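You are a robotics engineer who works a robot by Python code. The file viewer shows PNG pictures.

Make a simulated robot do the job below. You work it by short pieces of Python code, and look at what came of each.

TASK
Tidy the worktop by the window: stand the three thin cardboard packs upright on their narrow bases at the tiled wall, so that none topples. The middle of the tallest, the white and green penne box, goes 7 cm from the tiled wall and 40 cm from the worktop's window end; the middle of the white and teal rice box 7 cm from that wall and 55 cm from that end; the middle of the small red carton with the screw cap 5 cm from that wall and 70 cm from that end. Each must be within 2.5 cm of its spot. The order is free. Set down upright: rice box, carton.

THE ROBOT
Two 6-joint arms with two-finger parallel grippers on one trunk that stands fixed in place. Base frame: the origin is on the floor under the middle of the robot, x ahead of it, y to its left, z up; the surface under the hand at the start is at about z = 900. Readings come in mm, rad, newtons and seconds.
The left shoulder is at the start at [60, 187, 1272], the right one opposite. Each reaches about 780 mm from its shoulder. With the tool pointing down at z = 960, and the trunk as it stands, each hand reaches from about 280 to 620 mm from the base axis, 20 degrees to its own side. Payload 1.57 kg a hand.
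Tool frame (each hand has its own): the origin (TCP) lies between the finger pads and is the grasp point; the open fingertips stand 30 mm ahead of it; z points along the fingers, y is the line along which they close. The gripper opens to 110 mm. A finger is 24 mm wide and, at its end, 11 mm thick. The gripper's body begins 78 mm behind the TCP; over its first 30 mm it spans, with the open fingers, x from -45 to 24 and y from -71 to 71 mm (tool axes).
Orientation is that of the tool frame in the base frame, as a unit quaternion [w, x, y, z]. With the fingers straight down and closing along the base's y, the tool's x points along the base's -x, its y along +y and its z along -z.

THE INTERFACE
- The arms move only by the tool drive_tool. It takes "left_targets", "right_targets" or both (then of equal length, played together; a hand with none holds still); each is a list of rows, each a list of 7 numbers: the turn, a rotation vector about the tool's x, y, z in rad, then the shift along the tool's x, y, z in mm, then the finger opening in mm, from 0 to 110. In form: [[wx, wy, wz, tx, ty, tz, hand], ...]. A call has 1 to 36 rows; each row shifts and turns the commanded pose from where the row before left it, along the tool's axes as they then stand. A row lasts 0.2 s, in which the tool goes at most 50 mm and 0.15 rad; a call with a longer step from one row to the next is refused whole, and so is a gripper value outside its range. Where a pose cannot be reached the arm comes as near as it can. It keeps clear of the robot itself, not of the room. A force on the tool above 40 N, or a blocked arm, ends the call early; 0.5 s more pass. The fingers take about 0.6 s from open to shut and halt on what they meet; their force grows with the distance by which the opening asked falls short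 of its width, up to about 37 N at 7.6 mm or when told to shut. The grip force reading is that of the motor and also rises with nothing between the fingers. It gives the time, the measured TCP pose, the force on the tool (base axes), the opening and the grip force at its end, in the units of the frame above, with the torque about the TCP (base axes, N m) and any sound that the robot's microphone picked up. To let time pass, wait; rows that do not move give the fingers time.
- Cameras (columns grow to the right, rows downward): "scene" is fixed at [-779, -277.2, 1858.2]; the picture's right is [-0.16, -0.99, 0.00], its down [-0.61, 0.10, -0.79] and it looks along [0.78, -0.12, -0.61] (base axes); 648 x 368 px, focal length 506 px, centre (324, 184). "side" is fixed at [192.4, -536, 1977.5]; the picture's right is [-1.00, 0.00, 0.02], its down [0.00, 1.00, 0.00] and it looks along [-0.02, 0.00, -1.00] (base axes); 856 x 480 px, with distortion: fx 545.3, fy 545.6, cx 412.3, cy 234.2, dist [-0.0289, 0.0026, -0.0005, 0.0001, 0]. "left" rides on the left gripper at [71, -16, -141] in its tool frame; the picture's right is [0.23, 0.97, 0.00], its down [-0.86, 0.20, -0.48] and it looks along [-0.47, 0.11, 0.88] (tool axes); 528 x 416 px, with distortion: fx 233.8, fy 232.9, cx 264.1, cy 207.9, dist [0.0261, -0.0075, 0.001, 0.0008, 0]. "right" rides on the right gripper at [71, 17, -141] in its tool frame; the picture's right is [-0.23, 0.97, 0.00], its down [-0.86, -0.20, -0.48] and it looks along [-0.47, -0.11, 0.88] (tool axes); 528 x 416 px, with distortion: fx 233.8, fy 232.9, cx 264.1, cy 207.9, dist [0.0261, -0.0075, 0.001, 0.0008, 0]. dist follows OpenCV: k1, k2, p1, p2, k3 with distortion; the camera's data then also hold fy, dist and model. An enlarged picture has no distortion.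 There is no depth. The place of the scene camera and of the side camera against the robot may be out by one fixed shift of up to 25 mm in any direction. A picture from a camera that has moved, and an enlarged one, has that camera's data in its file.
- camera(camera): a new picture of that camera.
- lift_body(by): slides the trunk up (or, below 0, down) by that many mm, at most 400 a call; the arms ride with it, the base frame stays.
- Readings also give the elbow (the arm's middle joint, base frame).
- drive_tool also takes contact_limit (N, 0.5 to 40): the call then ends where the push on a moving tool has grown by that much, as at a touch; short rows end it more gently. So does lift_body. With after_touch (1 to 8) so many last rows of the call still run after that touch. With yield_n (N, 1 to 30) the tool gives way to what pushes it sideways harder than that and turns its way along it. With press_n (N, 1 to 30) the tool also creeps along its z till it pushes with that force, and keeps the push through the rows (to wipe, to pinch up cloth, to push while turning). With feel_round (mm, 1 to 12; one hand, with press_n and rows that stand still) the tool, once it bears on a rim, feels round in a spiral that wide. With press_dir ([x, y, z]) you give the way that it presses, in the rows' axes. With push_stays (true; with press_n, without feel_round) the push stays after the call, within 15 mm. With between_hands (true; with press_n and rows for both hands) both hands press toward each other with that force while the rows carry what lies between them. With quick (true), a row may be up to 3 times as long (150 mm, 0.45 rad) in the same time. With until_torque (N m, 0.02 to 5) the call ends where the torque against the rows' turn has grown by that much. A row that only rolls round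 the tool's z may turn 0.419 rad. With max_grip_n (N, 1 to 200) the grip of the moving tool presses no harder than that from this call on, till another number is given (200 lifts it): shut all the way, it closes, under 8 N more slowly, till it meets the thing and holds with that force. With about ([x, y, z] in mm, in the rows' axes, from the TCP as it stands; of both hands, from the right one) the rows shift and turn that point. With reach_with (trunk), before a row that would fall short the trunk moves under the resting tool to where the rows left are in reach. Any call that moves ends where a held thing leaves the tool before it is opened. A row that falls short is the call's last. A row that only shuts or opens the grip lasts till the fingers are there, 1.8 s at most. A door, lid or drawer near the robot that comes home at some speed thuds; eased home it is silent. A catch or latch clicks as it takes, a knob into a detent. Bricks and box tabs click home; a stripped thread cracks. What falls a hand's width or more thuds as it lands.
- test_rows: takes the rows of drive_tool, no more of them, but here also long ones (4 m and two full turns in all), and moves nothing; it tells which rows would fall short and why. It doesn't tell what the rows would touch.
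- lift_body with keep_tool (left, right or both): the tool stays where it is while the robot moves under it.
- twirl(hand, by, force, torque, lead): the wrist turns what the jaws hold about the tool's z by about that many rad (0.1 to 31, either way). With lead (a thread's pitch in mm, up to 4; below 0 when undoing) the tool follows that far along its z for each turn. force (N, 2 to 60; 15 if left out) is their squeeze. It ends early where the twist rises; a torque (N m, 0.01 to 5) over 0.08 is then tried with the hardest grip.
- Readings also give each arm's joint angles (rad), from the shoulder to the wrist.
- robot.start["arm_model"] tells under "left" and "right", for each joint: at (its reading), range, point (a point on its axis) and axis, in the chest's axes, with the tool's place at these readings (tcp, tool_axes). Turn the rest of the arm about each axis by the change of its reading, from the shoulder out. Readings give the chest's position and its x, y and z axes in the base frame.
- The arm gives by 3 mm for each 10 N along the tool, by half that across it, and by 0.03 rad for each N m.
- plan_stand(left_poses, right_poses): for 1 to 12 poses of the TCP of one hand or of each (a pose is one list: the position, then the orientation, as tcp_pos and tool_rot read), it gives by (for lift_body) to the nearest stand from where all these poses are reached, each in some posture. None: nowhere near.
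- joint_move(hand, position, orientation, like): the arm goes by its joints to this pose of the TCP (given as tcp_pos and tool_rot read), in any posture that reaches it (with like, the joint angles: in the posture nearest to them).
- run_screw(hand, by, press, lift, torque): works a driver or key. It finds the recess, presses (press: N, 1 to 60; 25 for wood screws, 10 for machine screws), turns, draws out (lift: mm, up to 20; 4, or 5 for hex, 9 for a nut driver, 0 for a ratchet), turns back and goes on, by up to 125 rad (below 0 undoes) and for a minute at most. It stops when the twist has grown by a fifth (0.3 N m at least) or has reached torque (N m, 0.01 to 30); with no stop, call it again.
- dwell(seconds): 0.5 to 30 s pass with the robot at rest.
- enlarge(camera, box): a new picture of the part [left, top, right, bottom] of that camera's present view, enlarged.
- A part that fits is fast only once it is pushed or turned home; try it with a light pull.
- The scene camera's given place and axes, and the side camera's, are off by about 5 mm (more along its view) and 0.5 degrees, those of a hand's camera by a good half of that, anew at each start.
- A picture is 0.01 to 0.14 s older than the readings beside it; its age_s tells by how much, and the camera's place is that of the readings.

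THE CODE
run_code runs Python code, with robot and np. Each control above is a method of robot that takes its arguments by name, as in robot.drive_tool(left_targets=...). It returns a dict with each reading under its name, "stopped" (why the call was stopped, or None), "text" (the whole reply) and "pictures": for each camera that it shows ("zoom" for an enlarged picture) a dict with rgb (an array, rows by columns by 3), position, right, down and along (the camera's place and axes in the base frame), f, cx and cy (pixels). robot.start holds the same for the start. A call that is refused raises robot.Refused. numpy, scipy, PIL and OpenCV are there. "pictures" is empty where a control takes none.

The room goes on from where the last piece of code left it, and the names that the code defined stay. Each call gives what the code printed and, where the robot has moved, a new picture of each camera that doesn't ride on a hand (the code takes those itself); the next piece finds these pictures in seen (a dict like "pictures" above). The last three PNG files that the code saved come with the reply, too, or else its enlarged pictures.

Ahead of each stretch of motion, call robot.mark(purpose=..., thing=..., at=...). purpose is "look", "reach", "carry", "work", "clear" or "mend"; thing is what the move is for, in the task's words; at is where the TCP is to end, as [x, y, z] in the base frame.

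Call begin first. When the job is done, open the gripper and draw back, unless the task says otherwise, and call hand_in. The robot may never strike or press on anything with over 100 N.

Request:
begin()

```text
The code runs in /workdir/runs/start0.
clock: 0.0
left_tcp_pos: [405.2, -42.0, 1231.2]
left_tool_rot: [0.0, 0.0, 1.0, 0.001]
left_wrist_force: [-0.1, 0.3, -0.4]
left_ft_torque: [0.01, -0.02, -0.02]
left_opening: 109.8
left_finger_force: 0.0
left_joint angles: [-0.585, 0.478, 0.0, 1.358, 0.0, 1.304, 0.585]
left_elbow: [197.0, 97.7, 1509.1]
right_tcp_pos: [170.8, -522.4, 1161.2]
right_tool_rot: [0.0, 0.0, 1.0, 0.001]
right_wrist_force: [0.9, -0.5, -0.2]
right_ft_torque: [0.02, -0.02, -0.05]
right_opening: 110.0
right_finger_force: 0.0
right_joint angles: [1.25, 0.349, 0.0, 1.861, 0.0, 0.93, -1.25]
right_elbow: [99.4, -311.3, 1526.6]
trunk travel left (down, up): [-800.0, 190.0]
chest position: [0.8, -1.7, 1271.2]
chest axes: [[1.0, 0.0, -0.0005], [0.0, 1.0, 0.0016], [0.0005, -0.0016, 1.0]]
at 0 s; pictures: scene, side
```

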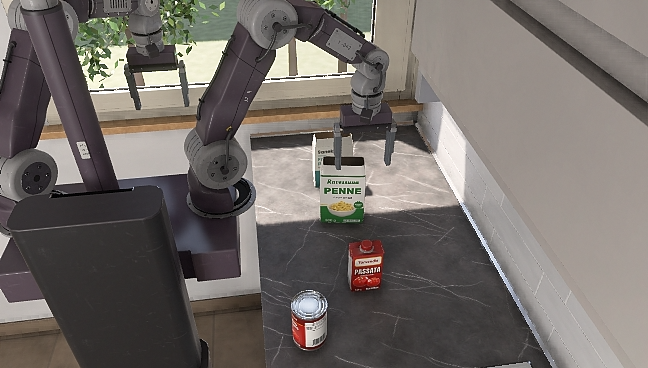

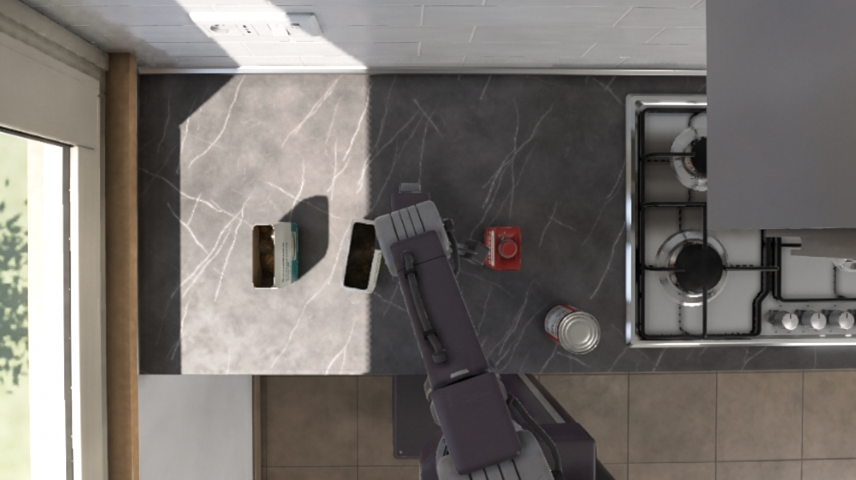

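```python
from PIL import Image
import cv2, json
s=robot.start
for k,v in s.items():
    if k not in('pictures','text'): print(k,v)
for c,p in s['pictures'].items():
    print(c,{k:v for k,v in p.items() if k!='rgb'})
r1=robot.enlarge(camera='scene',box=[270,110,430,300])
r2=robot.enlarge(camera='side',box=[230,180,420,320])
r3=robot.camera(camera='right')
Image.fromarray(r1['pictures']['zoom']['rgb']).save('a.png')
Image.fromarray(r2['pictures']['zoom']['rgb']).save('b.png')
Image.fromarray(r3['pictures']['right']['rgb']).save('c.png')
for r in (r1,r2,r3):
    for c,p in r['pictures'].items():
        print(c,p['rgb'].shape,{k:v for k,v in p.items() if k!='rgb'})
```

```text
stopped None
clock 0.0
left_tcp_pos [405.2, -42.0, 1231.2]
left_tool_rot [0.0, 0.0, 1.0, 0.001]
left_wrist_force [-0.1, 0.3, -0.4]
left_ft_torque [0.01, -0.02, -0.02]
left_opening 109.8
left_finger_force 0.0
left_joint angles [-0.585, 0.478, 0.0, 1.358, 0.0, 1.304, 0.585]
left_elbow [197.0, 97.7, 1509.1]
right_tcp_pos [170.8, -522.4, 1161.2]
right_tool_rot [0.0, 0.0, 1.0, 0.001]
right_wrist_force [0.9, -0.5, -0.2]
right_ft_torque [0.02, -0.02, -0.05]
right_opening 110.0
right_finger_force 0.0
right_joint angles [1.25, 0.349, 0.0, 1.861, 0.0, 0.93, -1.25]
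right_elbow [99.4, -311.3, 1526.6]
trunk travel left (down, up) [-800.0, 190.0]
chest position [0.8, -1.7, 1271.2]
chest axes [[1.0, 0.0, -0.0005], [0.0, 1.0, 0.0016], [0.0005, -0.0016, 1.0]]
arm_model {'left': {'at': [-0.58451, 0.47874, 0.0, 1.35822, 0.00035, 1.30428, 0.58451], 'range': [[-2.25147, 2.25147], [-0.31416, 2.70526], [0.0, 0.0], [0.03491, 2.56563], [-2.86234, 2.86234], [-0.95993, 2.00713], [-3.00197, 3.00197]], 'point': [[59.4, 189.2, -99.9], [59.4, 189.3, 0.1], [92.3, 167.7, 76.2], [193.7, 100.7, 238.5], [265.8, 53.1, 249.6], [403.3, -37.9, 204.9], [403.3, -38.1, 134.9]], 'axis': [[-0.0005, 0.0016, 1.0], [0.5518, 0.834, -0.001], [0.0, 0.0, 0.0], [0.5518, 0.834, -0.001], [-0.8047, 0.5328, 0.2619], [0.5518, 0.834, -0.0013], [-0.0006, 0.002, 1.0]], 'slides': [False, False, False, False, False, False, False], 'tcp': [403.4, -38.4, -38.1], 'tool_axes': [[-1.0, 0.0, -0.0006], [0.0, 1.0, -0.002], [0.0006, -0.002, -1.0]]}, 'right': {'at': [1.24913, 0.34959, 0.0, 1.86104, -0.00052, 0.93044, -1.24878], 'range': [[-2.25147, 2.25147], [-0.31416, 2.70526], [0.0, 0.0], [0.03491, 2.56563], [-2.86234, 2.86234], [-0.95993, 2.00713], [-3.00197, 3.00197]], 'point': [[59.4, -185.5, -99.4], [59.4, -185.4, 0.6], [68.6, -213.1, 81.2], [100.1, -307.6, 257.8], [126.8, -387.7, 236.7], [170.2, -518.0, 134.9], [170.2, -518.1, 64.9]], 'axis': [[0.0005, -0.0016, -1.0], [0.9487, 0.3161, 0.0], [0.0, 0.0, 0.0], [0.9487, 0.3161, 0.0], [0.2538, -0.762, -0.5958], [0.9486, 0.3164, -0.0005], [0.0002, -0.0022, -1.0]], 'slides': [False, False, False, False, False, False, False], 'tcp': [170.3, -518.5, -108.1], 'tool_axes': [[-1.0, 0.0001, -0.0002], [0.0001, 1.0, -0.0022], [0.0002, -0.0022, -1.0]]}}
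scene {'position': array([-779. , -277.2, 1858.2]), 'right': array([-0.1558, -0.9878,  0.    ]), 'down': array([-0.6068,  0.0957, -0.7891]), 'along': array([ 0.7795, -0.1229, -0.6143]), 'f': 505.5, 'cx': 324.0, 'cy': 184.0, 'age_s': 0.083}
right {'position': array([ 101.5, -505.2, 1302.2]), 'right': array([2.267e-01, 9.739e-01, 5.000e-04]), 'down': array([ 0.8559, -0.1995,  0.477 ]), 'along': array([ 0.4647, -0.1077, -0.8789]), 'f': 233.8, 'cx': 264.1, 'cy': 207.9, 'fy': 232.9, 'dist': array([ 0.0261, -0.0075,  0.001 ,  0.0008,  0.    ]), 'model': 'radial', 'age_s': 0.1}
left {'position': array([ 334.4,  -59.4, 1373. ]), 'right': array([-0.2277,  0.9737,  0.0025]), 'down': array([0.856 , 0.199 , 0.4772]), 'along': array([ 0.4641,  0.1109, -0.8788]), 'f': 233.8, 'cx': 264.1, 'cy': 207.9, 'fy': 232.9, 'dist': array([ 0.0261, -0.0075,  0.001 ,  0.0008,  0.    ]), 'model': 'radial', 'age_s': 0.095}
side {'position': array([ 192.4, -536. , 1977.5]), 'right': array([-0.9998,  0.    ,  0.0177]), 'down': array([0.    , 1.    , 0.0026]), 'along': array([-0.0177,  0.0026, -0.9998]), 'f': 545.3, 'cx': 412.3, 'cy': 234.2, 'fy': 545.6, 'dist': array([-0.0289,  0.0026, -0.0005,  0.0001,  0.    ]), 'model': 'radial', 'age_s': 0.074}
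zoom (368, 648, 3) {'position': array([-779. , -277.2, 1858.2]), 'right': array([-0.1558, -0.9878,  0.    ]), 'down': array([-0.6068,  0.0957, -0.7891]), 'along': array([ 0.7795, -0.1229, -0.6143]), 'f': 979.1, 'cx': 273.6, 'cy': 143.3, 'age_s': 0.083}
zoom (479, 856, 3) {'position': array([ 192.4, -536. , 1977.5]), 'right': array([-0.9998,  0.    ,  0.0177]), 'down': array([0.    , 1.    , 0.0026]), 'along': array([-0.0177,  0.0026, -0.9998]), 'f': 1859.0, 'cx': 726.8, 'cy': 185.2, 'age_s': 0.074}
right (416, 528, 3) {'position': array([ 101.5, -505.2, 1302.2]), 'right': array([2.267e-01, 9.739e-01, 5.000e-04]), 'down': array([ 0.8559, -0.1995,  0.477 ]), 'along': array([ 0.4647, -0.1077, -0.8789]), 'f': 233.8, 'cx': 264.1, 'cy': 207.9, 'fy': 232.9, 'dist': array([ 0.0261, -0.0075,  0.001 ,  0.0008,  0.    ]), 'model': 'radial', 'age_s': 0.1}
at 0 s; pictures: a.png, b.png, c.png
```

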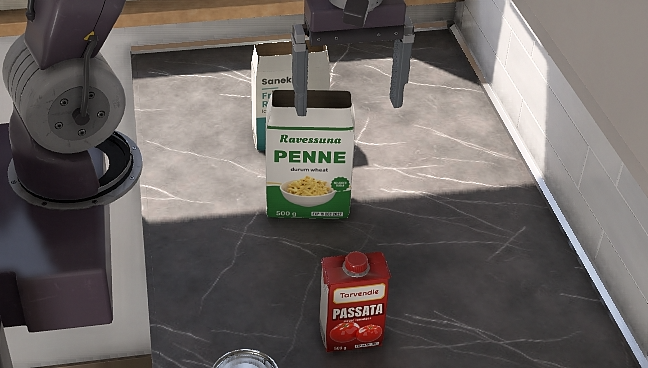

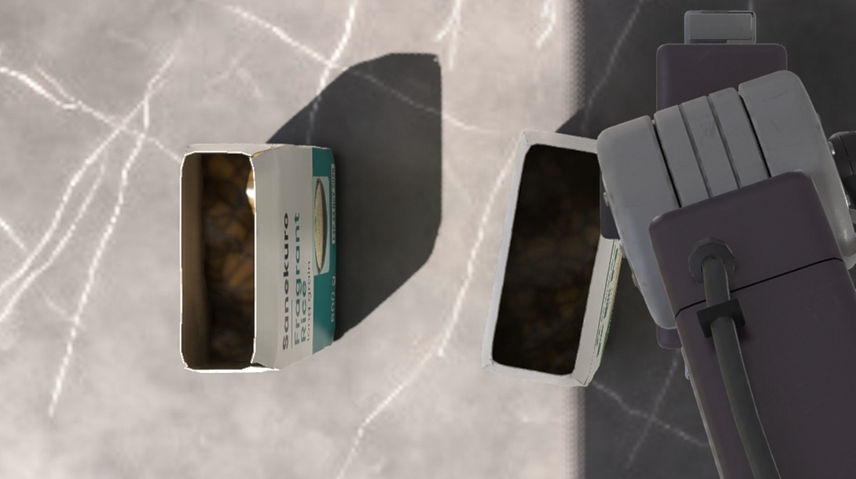

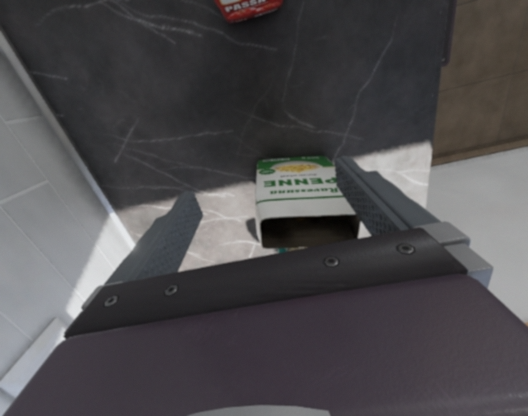

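```python
def zoom(cam,box,name=None):
    p=robot.enlarge(camera=cam,box=box)['pictures']['zoom']
    if name: Image.fromarray(p['rgb']).save(name)
    print(name,p['rgb'].shape,p['f'],p['cx'],p['cy'])
    return p
def ray(p,u,v):
    fy=p.get('fy',p['f'])
    if 'dist' in p:
        K=np.array([[p['f'],0,p['cx']],[0,fy,p['cy']],[0,0,1]])
        x,y=cv2.undistortPoints(np.array([[[u,v]]],float),K,np.array(p['dist'])).ravel()
    else:
        x,y=(u-p['cx'])/p['f'],(v-p['cy'])/fy
    d=np.array(p['right'])*x+np.array(p['down'])*y+np.array(p['along'])
    return np.array(p['position'],float),d/np.linalg.norm(d)
def hit(p,u,v,z):
    o,d=ray(p,u,v); return o+d*(z-o[2])/d[2]
def proj(p,X):
    X=np.array(X,float)-p['position']
    c=np.array([X@p['right'],X@p['down'],X@p['along']])
    if 'dist' in p:
        K=np.array([[p['f'],0,p['cx']],[0,p['fy'],p['cy']],[0,0,1]])
        return cv2.projectPoints(c[None],np.zeros(3),np.zeros(3),K,np.array(p['dist']))[0].ravel()
    return np.array([p['cx']+p['f']*c[0]/c[2],p['cy']+p['f']*c[1]/c[2]])
def tri(*obs):
    A=np.zeros((3,3));b=np.zeros(3);R=[ray(*o) for o in obs]
    for o,d in R:
        M=np.eye(3)-np.outer(d,d);A+=M;b+=M@o
    X=np.linalg.solve(A,b)
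    return X.round(1),[round(float(np.linalg.norm(np.cross(X-o,d))),1) for o,d in R]
np.set_printoptions(suppress=True,precision=3)
zs1=zoom('scene',[290,125,400,230],'a.png')
zs2=zoom('scene',[320,232,420,298],'b.png')
zd1=zoom('side',[440,205,580,285],'c.png')
```

```text
a.png (368, 648, 3) 1771.8 250.4 206.8
b.png (368, 648, 3) 2818.7 67.5 -267.6
c.png (479, 856, 3) 3258.7 -157.6 174.6
at 0 s; pictures: a.png, b.png, c.png
```

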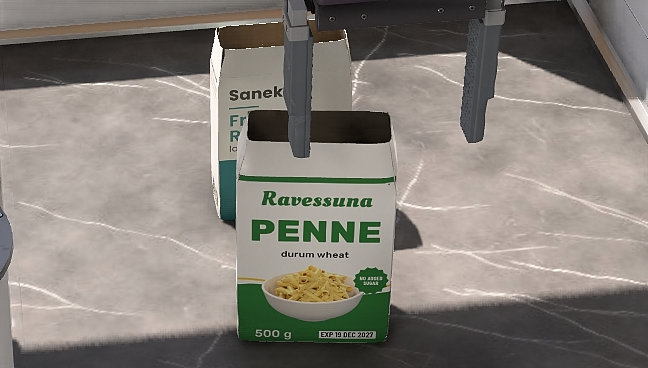

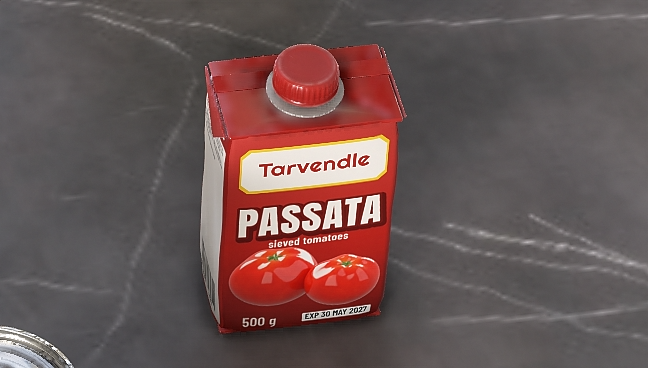

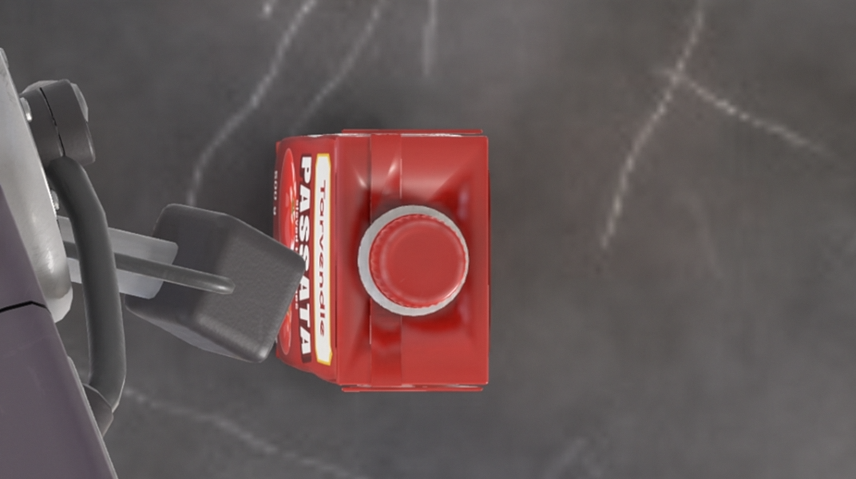

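```python
zd2=zoom('side',[100,40,240,120],'a.png')
zs3=zoom('scene',[370,90,480,160],'b.png')
zd3=zoom('side',[100,320,270,410],'c.png')
```

```text
a.png (479, 856, 3) 3190.5 1859.5 1149.3
b.png (368, 648, 3) 2657.7 -207.0 494.2
c.png (479, 856, 3) 2688.3 1559.7 -411.5
at 0 s; pictures: a.png, b.png, c.png
```

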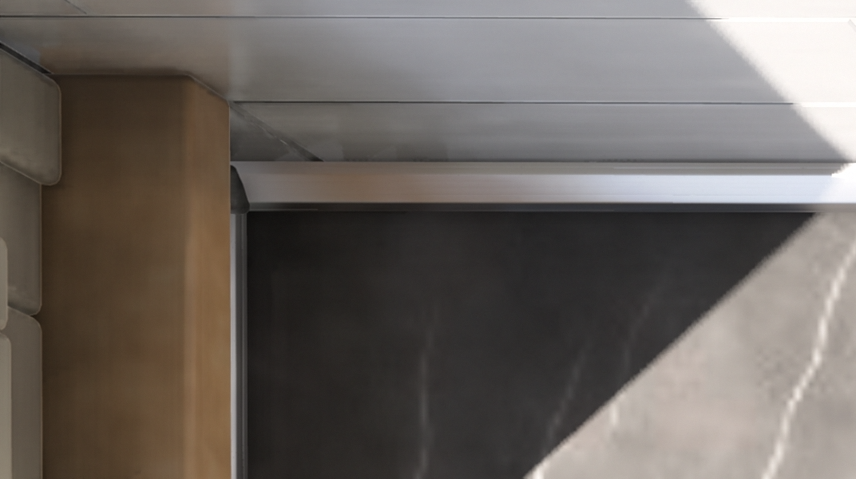

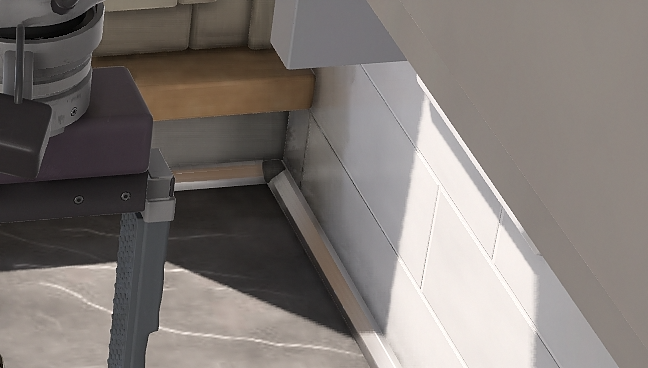

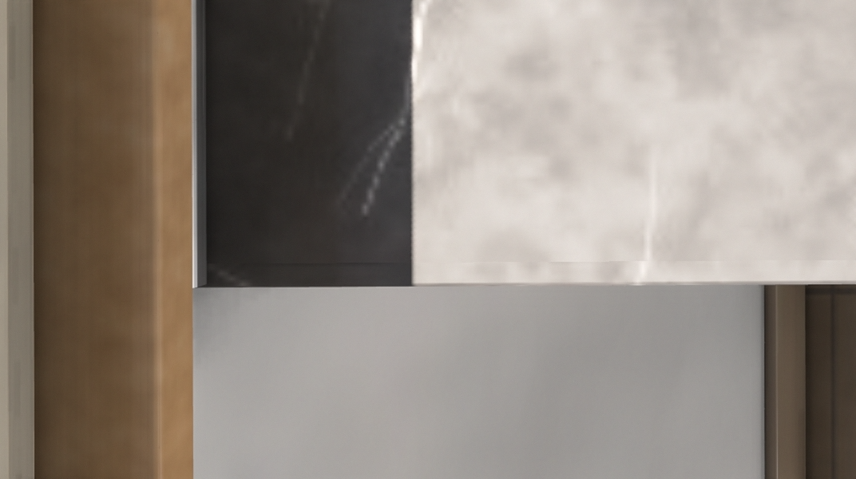

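```python
P=s['pictures']
print('corner inner',tri((zd2,247,212),(zs3,267,184)))
print(hit(zd2,247,212,900),hit(zd2,800,212,900),hit(zd3,207,286,900),hit(zd3,760,284,900))
for sg in(1,-1):
    print(proj(zs1,[170.8,-522.4+sg*60.5,1131.2]))
def ortho(p,z,x0=-250,x1=800,y0=-950,y1=-200,sc=1.0):
    xs=np.arange(x1,x0,-1/sc);ys=np.arange(y0,y1,1/sc)
    X,Y=np.meshgrid(xs,ys);W=np.stack([X,Y,np.full_like(X,z)],-1)-p['position']
    c=np.stack([W@p['right'],W@p['down'],W@p['along']],-1)
    x=c[...,0]/c[...,2];y=c[...,1]/c[...,2]
    bad=(c[...,2]<=0)|(x*x+y*y>3)
    if 'dist' in p:
        k1,k2,p1,p2,k3=p['dist'];r2=x*x+y*y;f=1+k1*r2+k2*r2*r2
        x,y=x*f+2*p1*x*y+p2*(r2+2*x*x),y*f+p1*(r2+2*y*y)+2*p2*x*y
    u=p['cx']+p['f']*x;v=p['cy']+p.get('fy',p['f'])*y
    u[bad]=-1
    return cv2.remap(p['rgb'],u.astype('f4'),v.astype('f4'),cv2.INTER_CUBIC)
for n,c in zip('abc',('side','right','scene')):
    Image.fromarray(ortho(P[c],900)).save(n+'.png')
```

```text
corner inner (array([ 705.9, -839.9,  915.5]), [2.5, 2.5])
[ 712.846 -846.789  900.   ] [ 528.905 -847.737  900.   ] [ 711.23  -255.883  900.   ] [ 492.475 -255.666  900.   ]
[300.885 177.01 ]
[473.213 160.617]
at 0 s; pictures: a.png, b.png, c.png
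```

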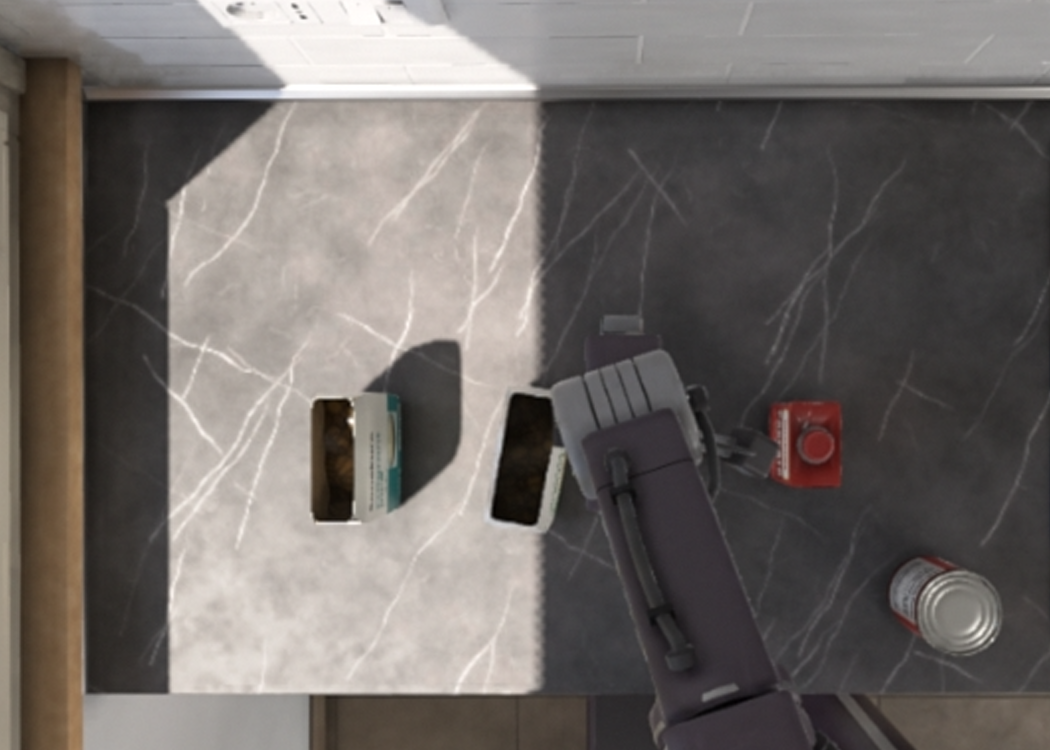

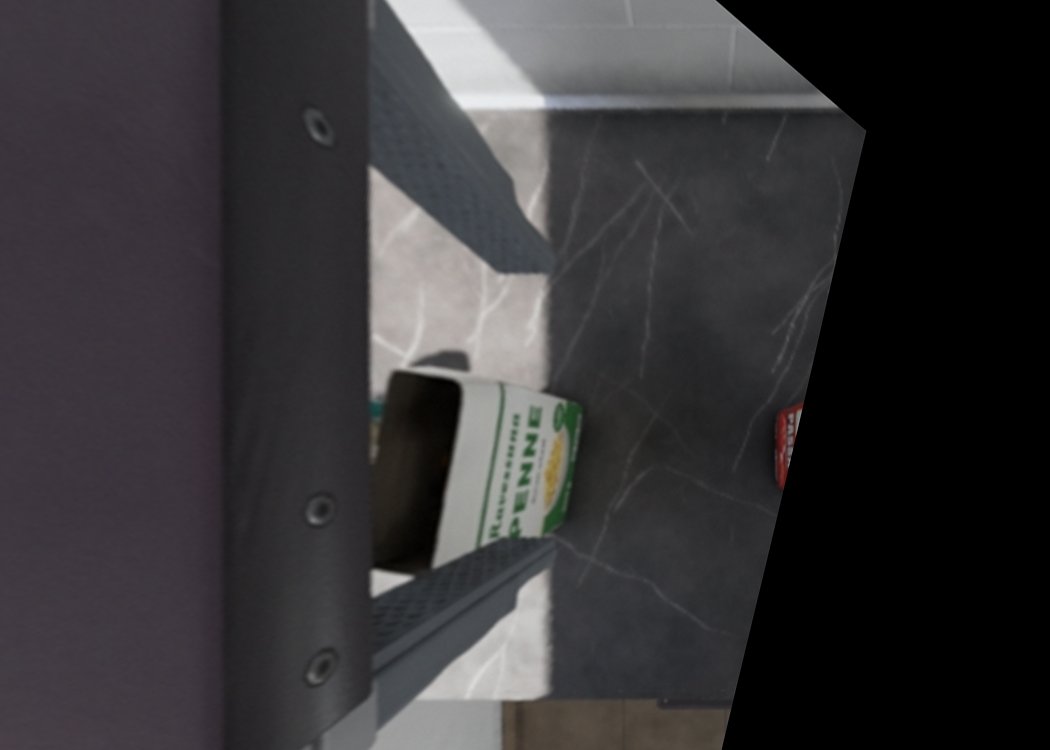

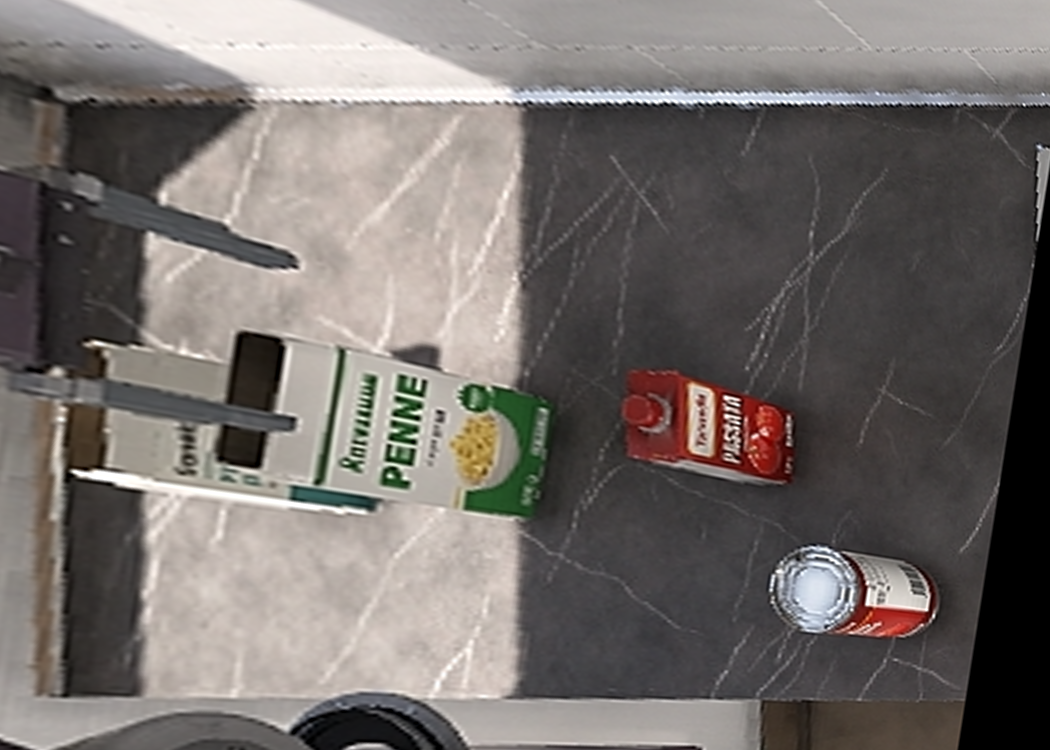

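```python
pl=robot.camera(camera='left')['pictures']['left']
Image.fromarray(pl['rgb']).resize((1056,832),Image.BICUBIC).save('a.png')
zs4=zoom('scene',[310,108,420,178],'b.png')
zs5=zoom('scene',[105,50,215,118],'c.png')
for sg in(1,-1):
    print(proj(zs4,[170.8,-522.4+sg*60.5,1131.2]),proj(zs5,[405.2,-42+sg*60.5,1201.2]))
```

```text
b.png (368, 648, 3) 2657.7 108.5 399.5
c.png (368, 648, 3) 2735.8 1211.5 725.2
[184.228 354.815] [201.022 360.871]
[442.719 330.225] [463.065 340.75 ]
at 0 s; pictures: a.png, b.png, c.png
```

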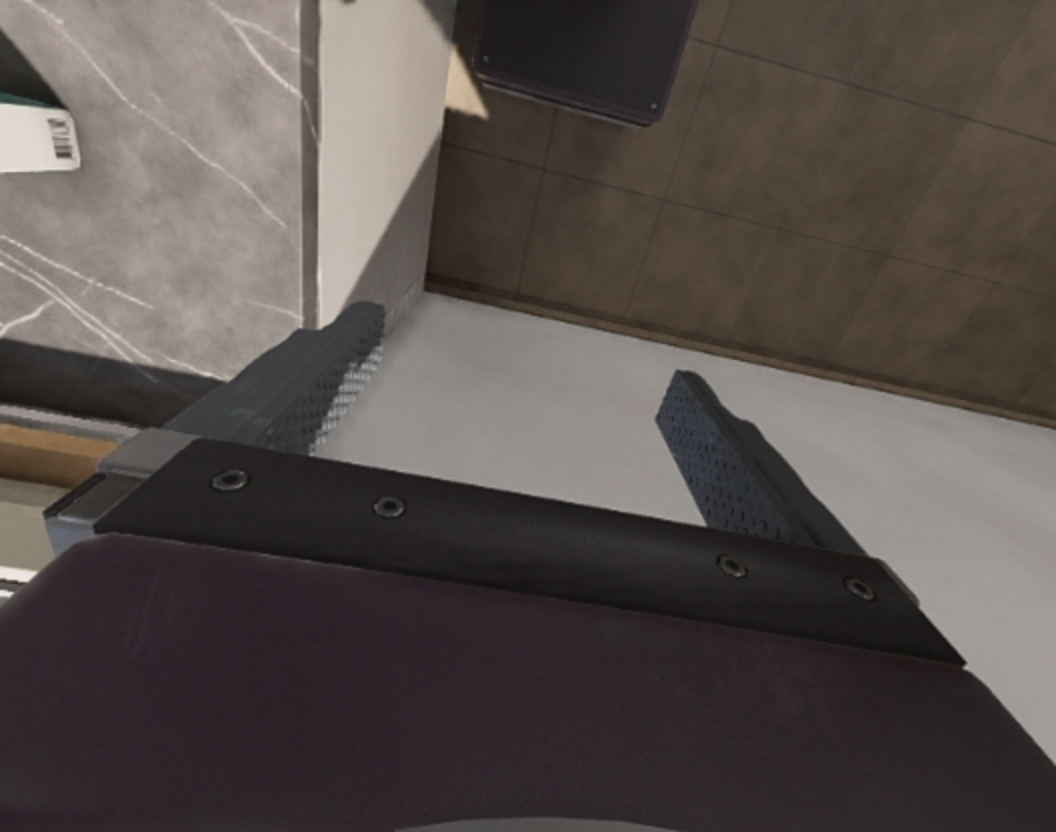

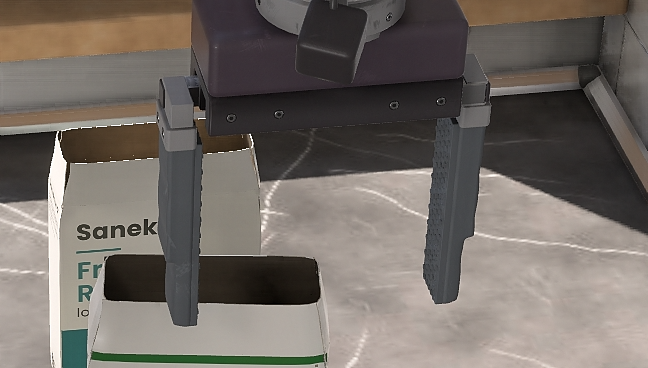

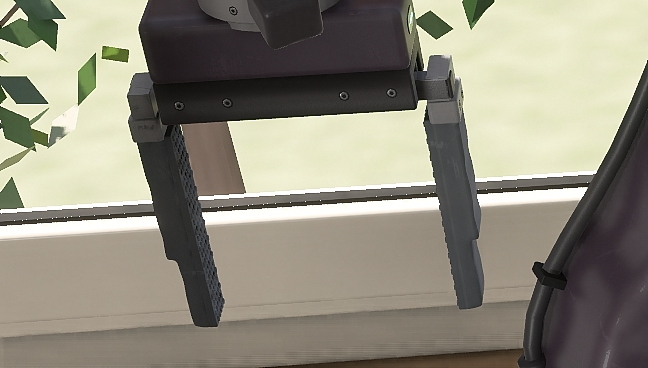

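```python
def avg(cam,n=4):
    ps=[robot.camera(camera=cam)['pictures'][cam] for _ in range(n)]
    p=dict(ps[0]);p['rgb']=np.mean([q['rgb'] for q in ps],0).astype('u1');return p
C0={c:avg(c) for c in('side','scene','left','right')}
O={c:ortho(C0[c],900) for c in C0}
Image.fromarray(O['left']).save('a.png')
def hp(im):
    g=np.log(cv2.cvtColor(im,cv2.COLOR_RGB2GRAY).astype('f4')+20)
    return cv2.GaussianBlur(g,(0,0),1.5)-cv2.GaussianBlur(g,(0,0),5)
H={c:hp(O[c]) for c in O}
def match(A,B,u,v,r=28,sr=35,g=(0,0)):
    T=A[v-r:v+r+1,u-r:u+r+1]
    u0=max(u+g[0]-r-sr,0);v0=max(v+g[1]-r-sr,0)
    S=B[v0:v+g[1]+r+sr+1,u0:u+g[0]+r+sr+1]
    R=cv2.matchTemplate(S,T,cv2.TM_CCOEFF_NORMED);_,m,_,l=cv2.minMaxLoc(R)
    return u0+l[0]+r,v0+l[1]+r,round(m,2)
pts=[(648,178),(775,320),(770,140),(400,335),(480,300),(490,645),(245,520),(190,495),(205,350),(285,380),(905,388),(445,160),(230,235),(830,245),(580,560),(415,550),(365,650),(215,440)]
for q in pts:
    print(q,[(c,)+tuple(np.array(match(H['side'],H[c],*q))-[q[0],q[1],0]) for c in('scene','right','left')].__repr__().replace('np.float64',''))
```

```text
(648, 178) [('scene', (-19.0), (6.0), (0.93)), ('right', (7.0), (12.0), (0.98)), ('left', (-35.0), (-35.0), (0.0))]
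(775, 320) [('scene', (-20.0), (7.0), (0.93)), ('right', (6.0), (9.0), (0.94)), ('left', (-35.0), (-35.0), (0.0))]
(770, 140) [('scene', (-18.0), (7.0), (0.89)), ('right', (5.0), (12.0), (0.97)), ('left', (-35.0), (-35.0), (0.0))]
(400, 335) [('scene', (-4.0), (-1.0), (0.42)), ('right', (16.0), (4.0), (0.4)), ('left', (-35.0), (-35.0), (0.0))]
(480, 300) [('scene', (-21.0), (5.0), (0.92)), ('right', (9.0), (11.0), (0.96)), ('left', (-35.0), (-35.0), (0.0))]
(490, 645) [('scene', (-24.0), (5.0), (0.9)), ('right', (21.0), (-30.0), (0.59)), ('left', (23.0), (-7.0), (0.25))]
(245, 520) [('scene', (-28.0), (18.0), (0.57)), ('right', (26.0), (-30.0), (0.45)), ('left', (16.0), (4.0), (0.94))]
(190, 495) [('scene', (-26.0), (28.0), (0.67)), ('right', (-23.0), (-35.0), (0.15)), ('left', (16.0), (4.0), (0.95))]
(205, 350) [('scene', (-22.0), (2.0), (0.61)), ('right', (-25.0), (-9.0), (0.18)), ('left', (-15.0), (-11.0), (0.39))]
(285, 380) [('scene', (-6.0), (-2.0), (0.28)), ('right', (-5.0), (-31.0), (0.26)), ('left', (28.0), (-9.0), (0.48))]
(905, 388) [('scene', (-20.0), (7.0), (0.95)), ('right', (-34.0), (-32.0), (0.0)), ('left', (-35.0), (-35.0), (0.0))]
(445, 160) [('scene', (-19.0), (5.0), (0.91)), ('right', (0.0), (-33.0), (0.17)), ('left', (-35.0), (-35.0), (0.0))]
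(230, 235) [('scene', (-33.0), (13.0), (0.22)), ('right', (31.0), (3.0), (0.16)), ('left', (-35.0), (-35.0), (0.0))]
(830, 245) [('scene', (-19.0), (7.0), (0.94)), ('right', (5.0), (10.0), (0.42)), ('left', (-35.0), (-35.0), (0.0))]
(580, 560) [('scene', (-22.0), (5.0), (0.81)), ('right', (9.0), (8.0), (0.85)), ('left', (-35.0), (35.0), (0.09))]
(415, 550) [('scene', (-23.0), (4.0), (0.83)), ('right', (-29.0), (-32.0), (0.36)), ('left', (15.0), (3.0), (0.87))]
(365, 650) [('scene', (-24.0), (4.0), (0.7)), ('right', (35.0), (13.0), (0.28)), ('left', (15.0), (3.0), (0.75))]
(215, 440) [('scene', (28.0), (-19.0), (0.19)), ('right', (-34.0), (-27.0), (0.17)), ('left', (16.0), (6.0), (0.55))]
at 0 s; pictures: a.png
```

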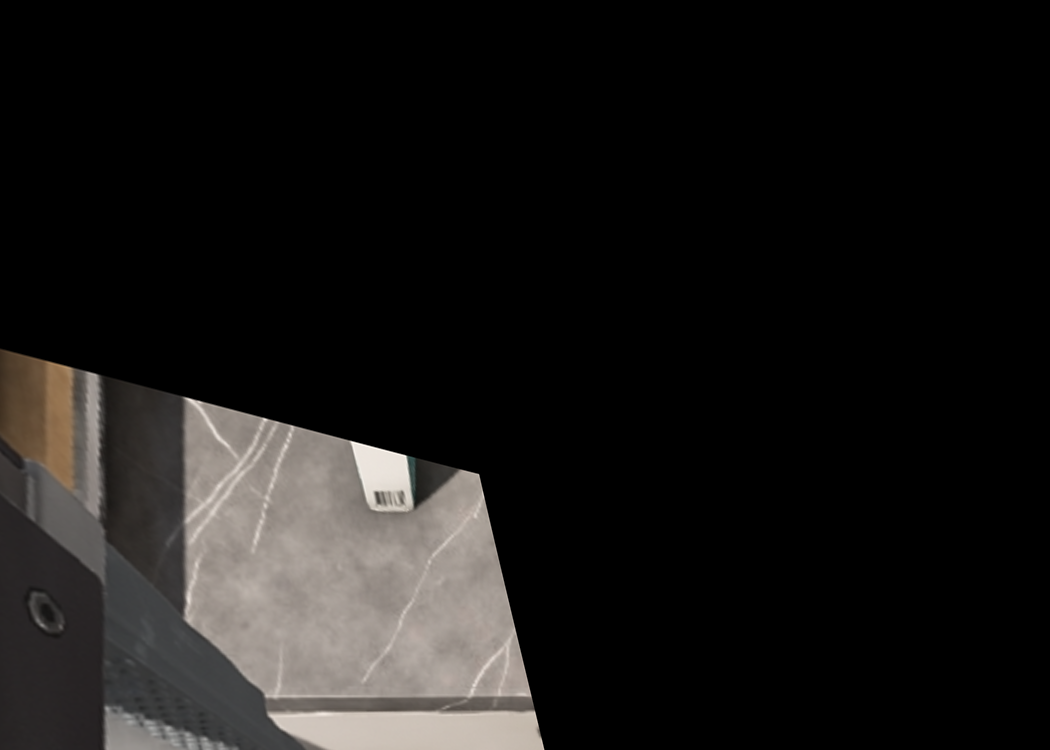

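```python
from scipy.optimize import least_squares
from scipy.spatial.transform import Rotation as Rot
def o2w(u,v): return np.array([800-u,-950+v,900.])
tracks=[]
for q in pts:
    t=[('side',C0['side'],proj(C0['side'],o2w(*q)))]
    for c in('scene','right','left'):
        u,v,m=match(H['side'],H[c],*q)
        if m>0.74: t.append((c,C0[c],proj(C0[c],o2w(u,v))))
    if len(t)>1: tracks.append((o2w(*q),t))
known=[('scene',zs4,[161,-522.4+60.5,1131.2],(185,325)),('scene',zs4,[161,-522.4-60.5,1131.2],(445,302)),
       ('scene',zs5,[395.5,-42+60.5,1201.2],(205,326)),('scene',zs5,[395.5,-42-60.5,1201.2],(470,308))]
cams=['side','scene','right','left']
def corr(c,p,x=None):
    if x is None: x=CAL
    i=cams.index(c);t=x[6*i:6*i+3];w=x[6*i+3:6*i+6]
    M=np.array([p['right'],p['down'],p['along']]).T
    q=dict(p);q['position']=p['position']+M@t+(x[24:27] if i<2 else 0)
    M2=M@Rot.from_rotvec(w).as_matrix();q['right'],q['down'],q['along']=M2.T
    return q
def fit(zprior=(900,5)):
    def res(x):
        r=[]
        for i in range(4):
            k=1 if i<2 else .55
            r+=list(x[6*i:6*i+3]/(np.array([3,3,5])*k))+list(x[6*i+3:6*i+6]/(0.005*k))
        r+=list(x[24:27]/15)+[(x[27]-zprior[0])/zprior[1]]
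        for j,(X0,t) in enumerate(tracks):
            X=np.array([x[28+2*j],x[29+2*j],x[27]])
            for c,p,uv in t: r+=list((proj(corr(c,p,x),X)-uv)/0.4)
        for c,p,X,uv in known: r+=list((proj(corr(c,p,x),X)-uv)/4)
        return np.array(r)
    x0=np.r_[np.zeros(27),900,np.concatenate([t[0][:2] for t in tracks])]
    so=least_squares(res,x0,x_scale='jac')
    print(so.cost,len(so.fun)); print(so.x[:24].reshape(4,6),so.x[24:28])
    cov=np.linalg.inv(so.jac.T@so.jac);print(np.sqrt(np.diag(cov))[24:32])
    return so.x
CAL=fit()
S=lambda p:corr('scene',p);D=lambda p:corr('side',p);Rr=lambda p:corr('right',p);L=lambda p:corr('left',p)
ZT=CAL[27]
print('corner inner',tri((D(zd2),247,212),(S(zs3),267,184)))
print(hit(D(zd2),247,212,ZT),hit(D(zd2),800,212,ZT),hit(D(zd3),207,286,ZT),hit(D(zd3),760,284,ZT))
print('trim top corner',tri((D(zd2),231,162),(S(zs3),287,168)))
Image.fromarray(ortho(D(C0['side']),ZT)).save('a.png')
zd4=zoom('side',[205,215,345,295],'b.png')
zd5=zoom('side',[300,215,440,297],'c.png')
```

```text
6.8032403283731036 100
[[-0.852  1.67   2.421 -0.005 -0.002 -0.001]
 [ 1.752  0.278 -3.239 -0.003  0.    -0.007]
 [ 0.248 -0.781 -1.938  0.001 -0.002  0.002]
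 [ 0.642  0.817  1.822 -0.002  0.001 -0.   ]] [-12.855   2.781  -9.622 902.46 ]
[3.906 3.917 4.05  1.962 1.713 1.823 1.633 1.438]
corner inner (array([ 695.9, -834.9,  900.8]), [1.8, 1.8])
[ 695.431 -832.637  902.46 ] [ 513.979 -833.641  902.46 ] [ 694.642 -249.309  902.46 ] [ 478.313 -249.367  902.46 ]
trim top corner (array([ 695.3, -847.6,  912.7]), [1.6, 1.6])
b.png (479, 856, 3) 3251.8 1249.6 114.4
c.png (479, 856, 3) 3180.5 675.2 111.9
at 0 s; pictures: a.png, b.png, c.png
```

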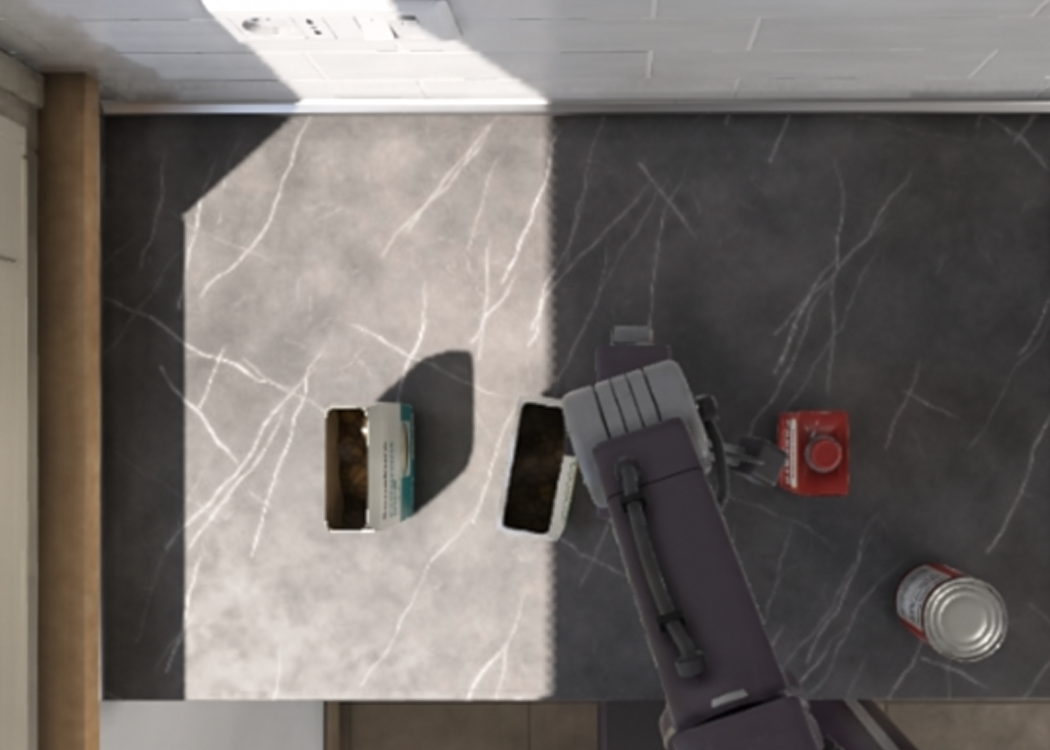

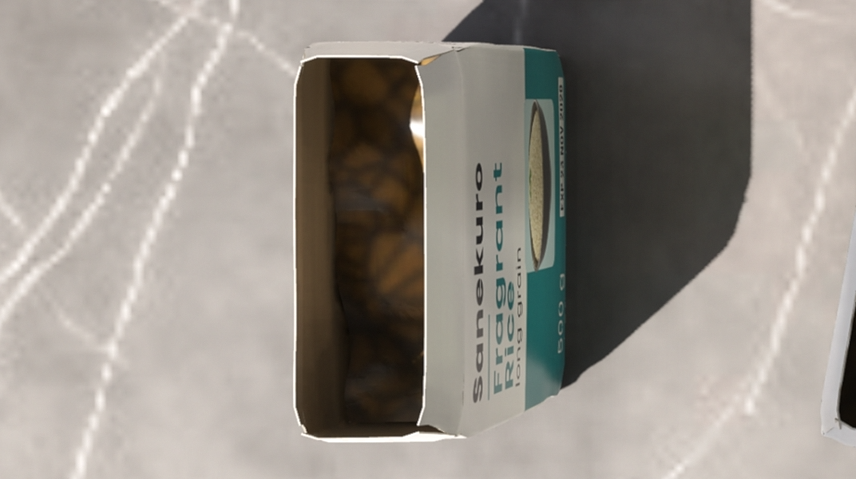

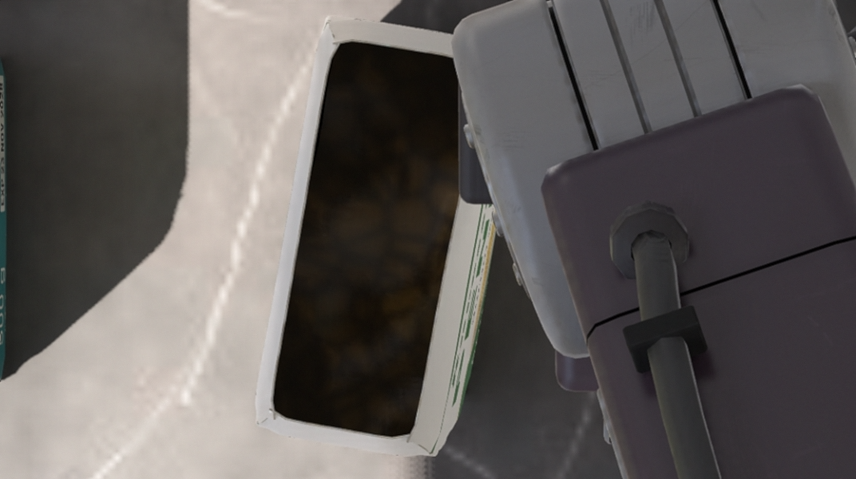

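```python
print('penne rim')
for a,b in [((336,43),(316,257)),((274,414),(104,256)),((411,436),(103,300))]: print(tri((D(zd5),*a),(S(zs4),*b)))
print('penne shoulder',tri((D(zd5),438,455),(S(zs4),88,345)))
print('penne base',hit(S(zs1),238,341,ZT),hit(S(zs1),389,342,ZT))
for z in (1050,):print([hit(D(zd5),*a,z) for a in[(326,16),(256,425),(440,458)]])
print('rice rim')
for a,b in [((298,432),(55,130)),((420,430),(66,163)),((420,61),(252,148))]: print(tri((D(zd4),*a),(S(zs4),*b)))
print('rice base',hit(D(zd4),560,50,ZT),hit(D(zd4),560,394,ZT),hit(L(C0['left']),39,57,ZT),hit(L(C0['left']),39,84,ZT))
print('carton cap',tri((D(zd1),422,259),(S(zs2),306,63)))
for a,b in [((340,388),(206,63)),((342,131),(382,44)),((487,132),(402,119)),((487,387),(221,138))]: print(tri((D(zd1),*a),(S(zs2),*b)))
print('base',hit(S(zs2),220,333,ZT),hit(S(zs2),381,314,ZT),hit(D(zd1),277,142,ZT))
za=zoom('scene',[380,0,648,200],'a.png')
zb=zoom('side',[100,0,420,120],'b.png')
zc=zoom('side',[560,0,856,300],'c.png')
```

```text
penne rim
(array([ 258.9, -544.8, 1093.4]), [0.8, 0.8])
(array([ 276.3, -442.1, 1092.2]), [0.2, 0.2])
(array([ 238.7, -436. , 1092.8]), [0.3, 0.3])
penne shoulder (array([ 232.7, -428. , 1070.8]), [0.6, 0.6])
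penne base [ 232.281 -428.524  902.46 ] [ 213.718 -546.554  902.46 ]
[array([ 265.949, -552.425, 1050.   ]), array([ 286.018, -434.841, 1050.   ]), array([ 233.176, -425.296, 1050.   ])]
rice rim
(array([ 426.2, -437.9, 1072.6]), [0.1, 0.1])
(array([ 392.8, -438.8, 1072.7]), [0.3, 0.3])
(array([ 392.6, -540. , 1073. ]), [0.5, 0.5])
rice base [ 387.91  -544.689  902.46 ] [ 387.973 -432.543  902.46 ] [ 389.726 -428.722  902.46 ] [ 432.642 -437.378  902.46 ]
carton cap (array([   0. , -500.6, 1038.3]), [0.4, 0.4])
(array([  20.7, -463.2, 1023.5]), [0.2, 0.2])
(array([  20.4, -537.7, 1024.1]), [0.2, 0.2])
(array([ -21.8, -536.7, 1022.7]), [0.6, 0.6])
(array([ -21.8, -462.3, 1023. ]), [1.0, 1.0])
base [ -21.448 -465.726  902.46 ] [ -21.402 -536.587  902.46 ] [  21.111 -534.662  902.46 ]
a.png (368, 648, 3) 930.2 51.8 338.6
b.png (479, 856, 3) 1438.3 835.5 678.4
c.png (479, 856, 3) 852.2 137.6 373.9
at 0 s; pictures: a.png, b.png, c.png
```

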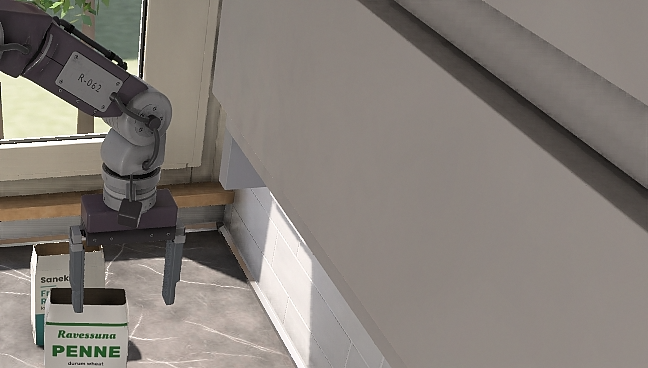

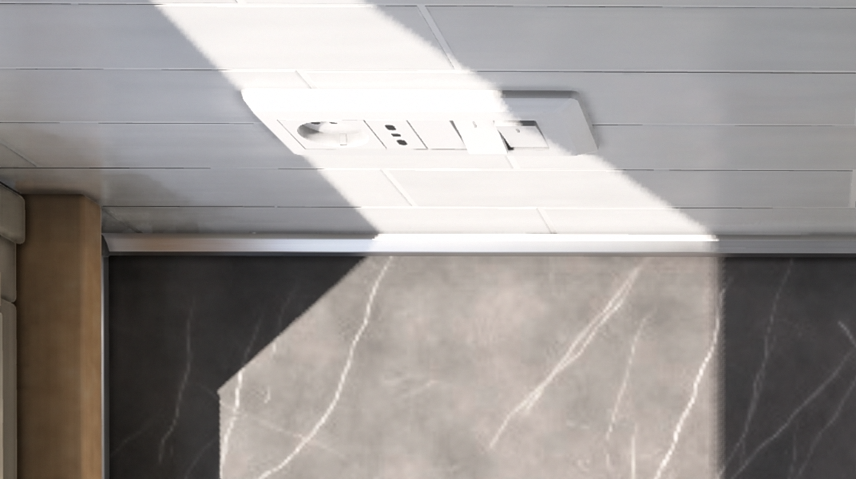

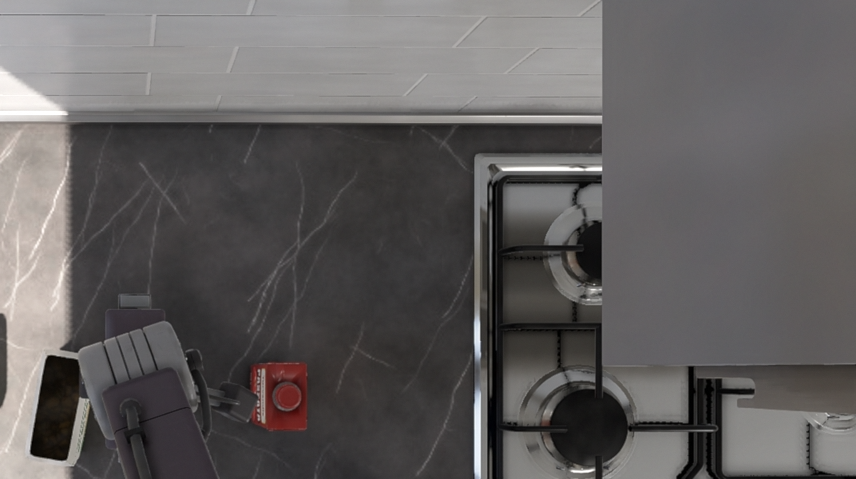

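```python
def hity(p,u,v,y):
    o,d=ray(p,u,v); return o+d*(y-o[1])/d[1]
print('wall corner',hity(S(zs3),289,115,-849),hity(S(zs3),283,158,-849))
print('cab',tri((D(zc),603,365),(S(za),222,190)),tri((D(zc),603,365),(S(za),213,92)))
print('switch',hity(D(zb),578,92,-849),hity(D(zb),597,153,-849),hity(D(zb),243,90,-849))
AM=s['arm_model']['right']
def fk(q,dz=0):
    Rm=np.eye(3);t=np.zeros(3);P=[]
    for i in range(7):
        p=np.array(AM['point'][i]);a=np.array(AM['axis'][i])
        P.append(Rm@p+t)
        Ri=Rot.from_rotvec(a*(q[i]-AM['at'][i])).as_matrix()
        t=t+Rm@(p-Ri@p);Rm=Rm@Ri
    Cm=np.array(s['chest axes']).T;c=np.array(s['chest position'])+[0,0,dz]
    return Cm@(Rm@AM['tcp']+t)+c,Cm@Rm@np.array(AM['tool_axes']).T,np.array(P)@Cm.T+c
idx=[0,1,3,4,5,6];lo,hi=np.array(AM['range'])[idx].T
def ik(p,Rm,q0,dz=0):
    def full(x): q=np.zeros(7);q[idx]=x;return q
    def f(x):
        a,b,_=fk(full(x),dz);return np.r_[a-p,200*Rot.from_matrix(Rm.T@b).as_rotvec()]
    so=least_squares(f,np.clip(np.array(q0)[idx],lo+1e-3,hi-1e-3),bounds=(lo,hi))
    return full(so.x),round(float(np.linalg.norm(so.fun)),1)
def ori(tilt,yaw=0):
    t=np.radians(tilt);z=np.array([0,-np.sin(t),-np.cos(t)]);y=np.array([1.,0,0])
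    return Rot.from_euler('z',yaw,degrees=True).as_matrix()@np.array([np.cross(y,z),y,z]).T
print(fk(AM['at'])[0])
jobs={'penne':([248,-491,1048],-9.3,[308,-768,1048]),'rice':([409.5,-489,1028],0,[158,-770,1028]),'carton':([0,-500,990],0,[8,-792,990])}
for dz in(0,):
  for n,(a,yw,b) in jobs.items():
    for t in(25,30,35,40,45):
        print(n,dz,t,*ik(np.array(a),ori(t,yw),AM['at'],dz),*ik(np.array(b),ori(t),[1.3,1,0,.8,0,.8,0],dz))
```

```text
wall corner [ 704.476 -849.     948.64 ] [ 704.626 -849.     915.041]
cab (array([-109.4, -533.1, 1454.3]), [0.4, 0.4]) (array([ -67.8, -531. , 1526.6]), [2.3, 2.3])
switch [ 309.782 -849.    1167.991] [ 313.367 -849.    1073.991] [ 493.529 -849.    1167.349]
[ 171.046 -520.027 1162.185]
penne 0 25 [ 0.781  0.553  0.     2.275  1.705 -0.355 -0.808] 0.0 [ 1.093  1.369  0.     0.444 -0.241  0.95   0.581] 0.0
penne 0 30 [ 0.725  0.572  0.     2.319  1.467 -0.439 -0.515] 0.0 [ 1.076  1.23   0.     0.782 -0.379  0.696  0.734] 0.0
penne 0 35 [ 0.669  0.602  0.     2.355  1.329 -0.543 -0.315] 0.0 [ 1.059  1.168  0.     0.966 -0.583  0.536  0.946] 0.0
penne 0 40 [ 0.612  0.644  0.     2.382  1.255 -0.655 -0.172] 0.0 [ 1.043  1.133  0.     1.099 -0.889  0.43   1.262] 0.0
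penne 0 45 [ 0.557  0.696  0.     2.398  1.221 -0.768 -0.063] 0.0 [ 1.026  1.118  0.     1.202 -1.289  0.391  1.672] 0.0
rice 0 25 [ 0.518  0.836  0.     1.715 -0.837  0.517  1.776] 0.0 [ 1.37   1.095  0.     1.122 -0.176  0.503  0.337] 0.0
rice 0 30 [ 0.477  0.842  0.     1.76   2.081 -0.534 -1.114] 0.0 [ 1.362  1.05   0.     1.267 -0.329  0.326  0.495] 0.0
rice 0 35 [ 0.435  0.857  0.     1.796  1.888 -0.579 -0.891] 0.0 [ 1.354  1.023  0.     1.386 -0.757  0.181  0.927] 0.0
rice 0 40 [ 0.395  0.881  0.     1.823  1.739 -0.646 -0.709] 0.0 [ 1.345  1.011  0.     1.485 -1.84   0.15   2.017] 0.0
rice 0 45 [ 0.356  0.913  0.     1.839  1.631 -0.726 -0.565] 0.0 [ 1.337  1.013  0.     1.565 -2.465  0.264  2.649] 0.0
carton 0 25 [ 1.849  0.722  0.     2.533 -0.226 -0.547 -0.06 ] 0.0 [ 1.674  1.248  0.     0.948  0.089  0.513 -0.172] 0.0
carton 0 30 [ 1.878  0.767  0.     2.566 -0.243 -0.693 -0.082] 4.8 [ 1.678  1.195  0.     1.115  0.175  0.314 -0.259] 0.0
carton 0 35 [ 1.92   0.821  0.     2.566 -0.292 -0.806 -0.093] 14.4 [ 1.682  1.164  0.     1.246  0.479  0.139 -0.566] 0.0
carton 0 40 [ 1.977  0.899  0.     2.566 -0.352 -0.952 -0.124] 22.4 [ 1.686  1.151  0.     1.349 -0.951 -0.091  0.86 ] 0.0
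carton 0 45 [ 2.018  0.889  0.     2.566 -0.415 -0.96  -0.121] 31.8 [ 1.691  1.152  0.     1.431 -0.366 -0.238  0.272] 0.0
at 0 s; pictures: none, as the robot has not moved
```

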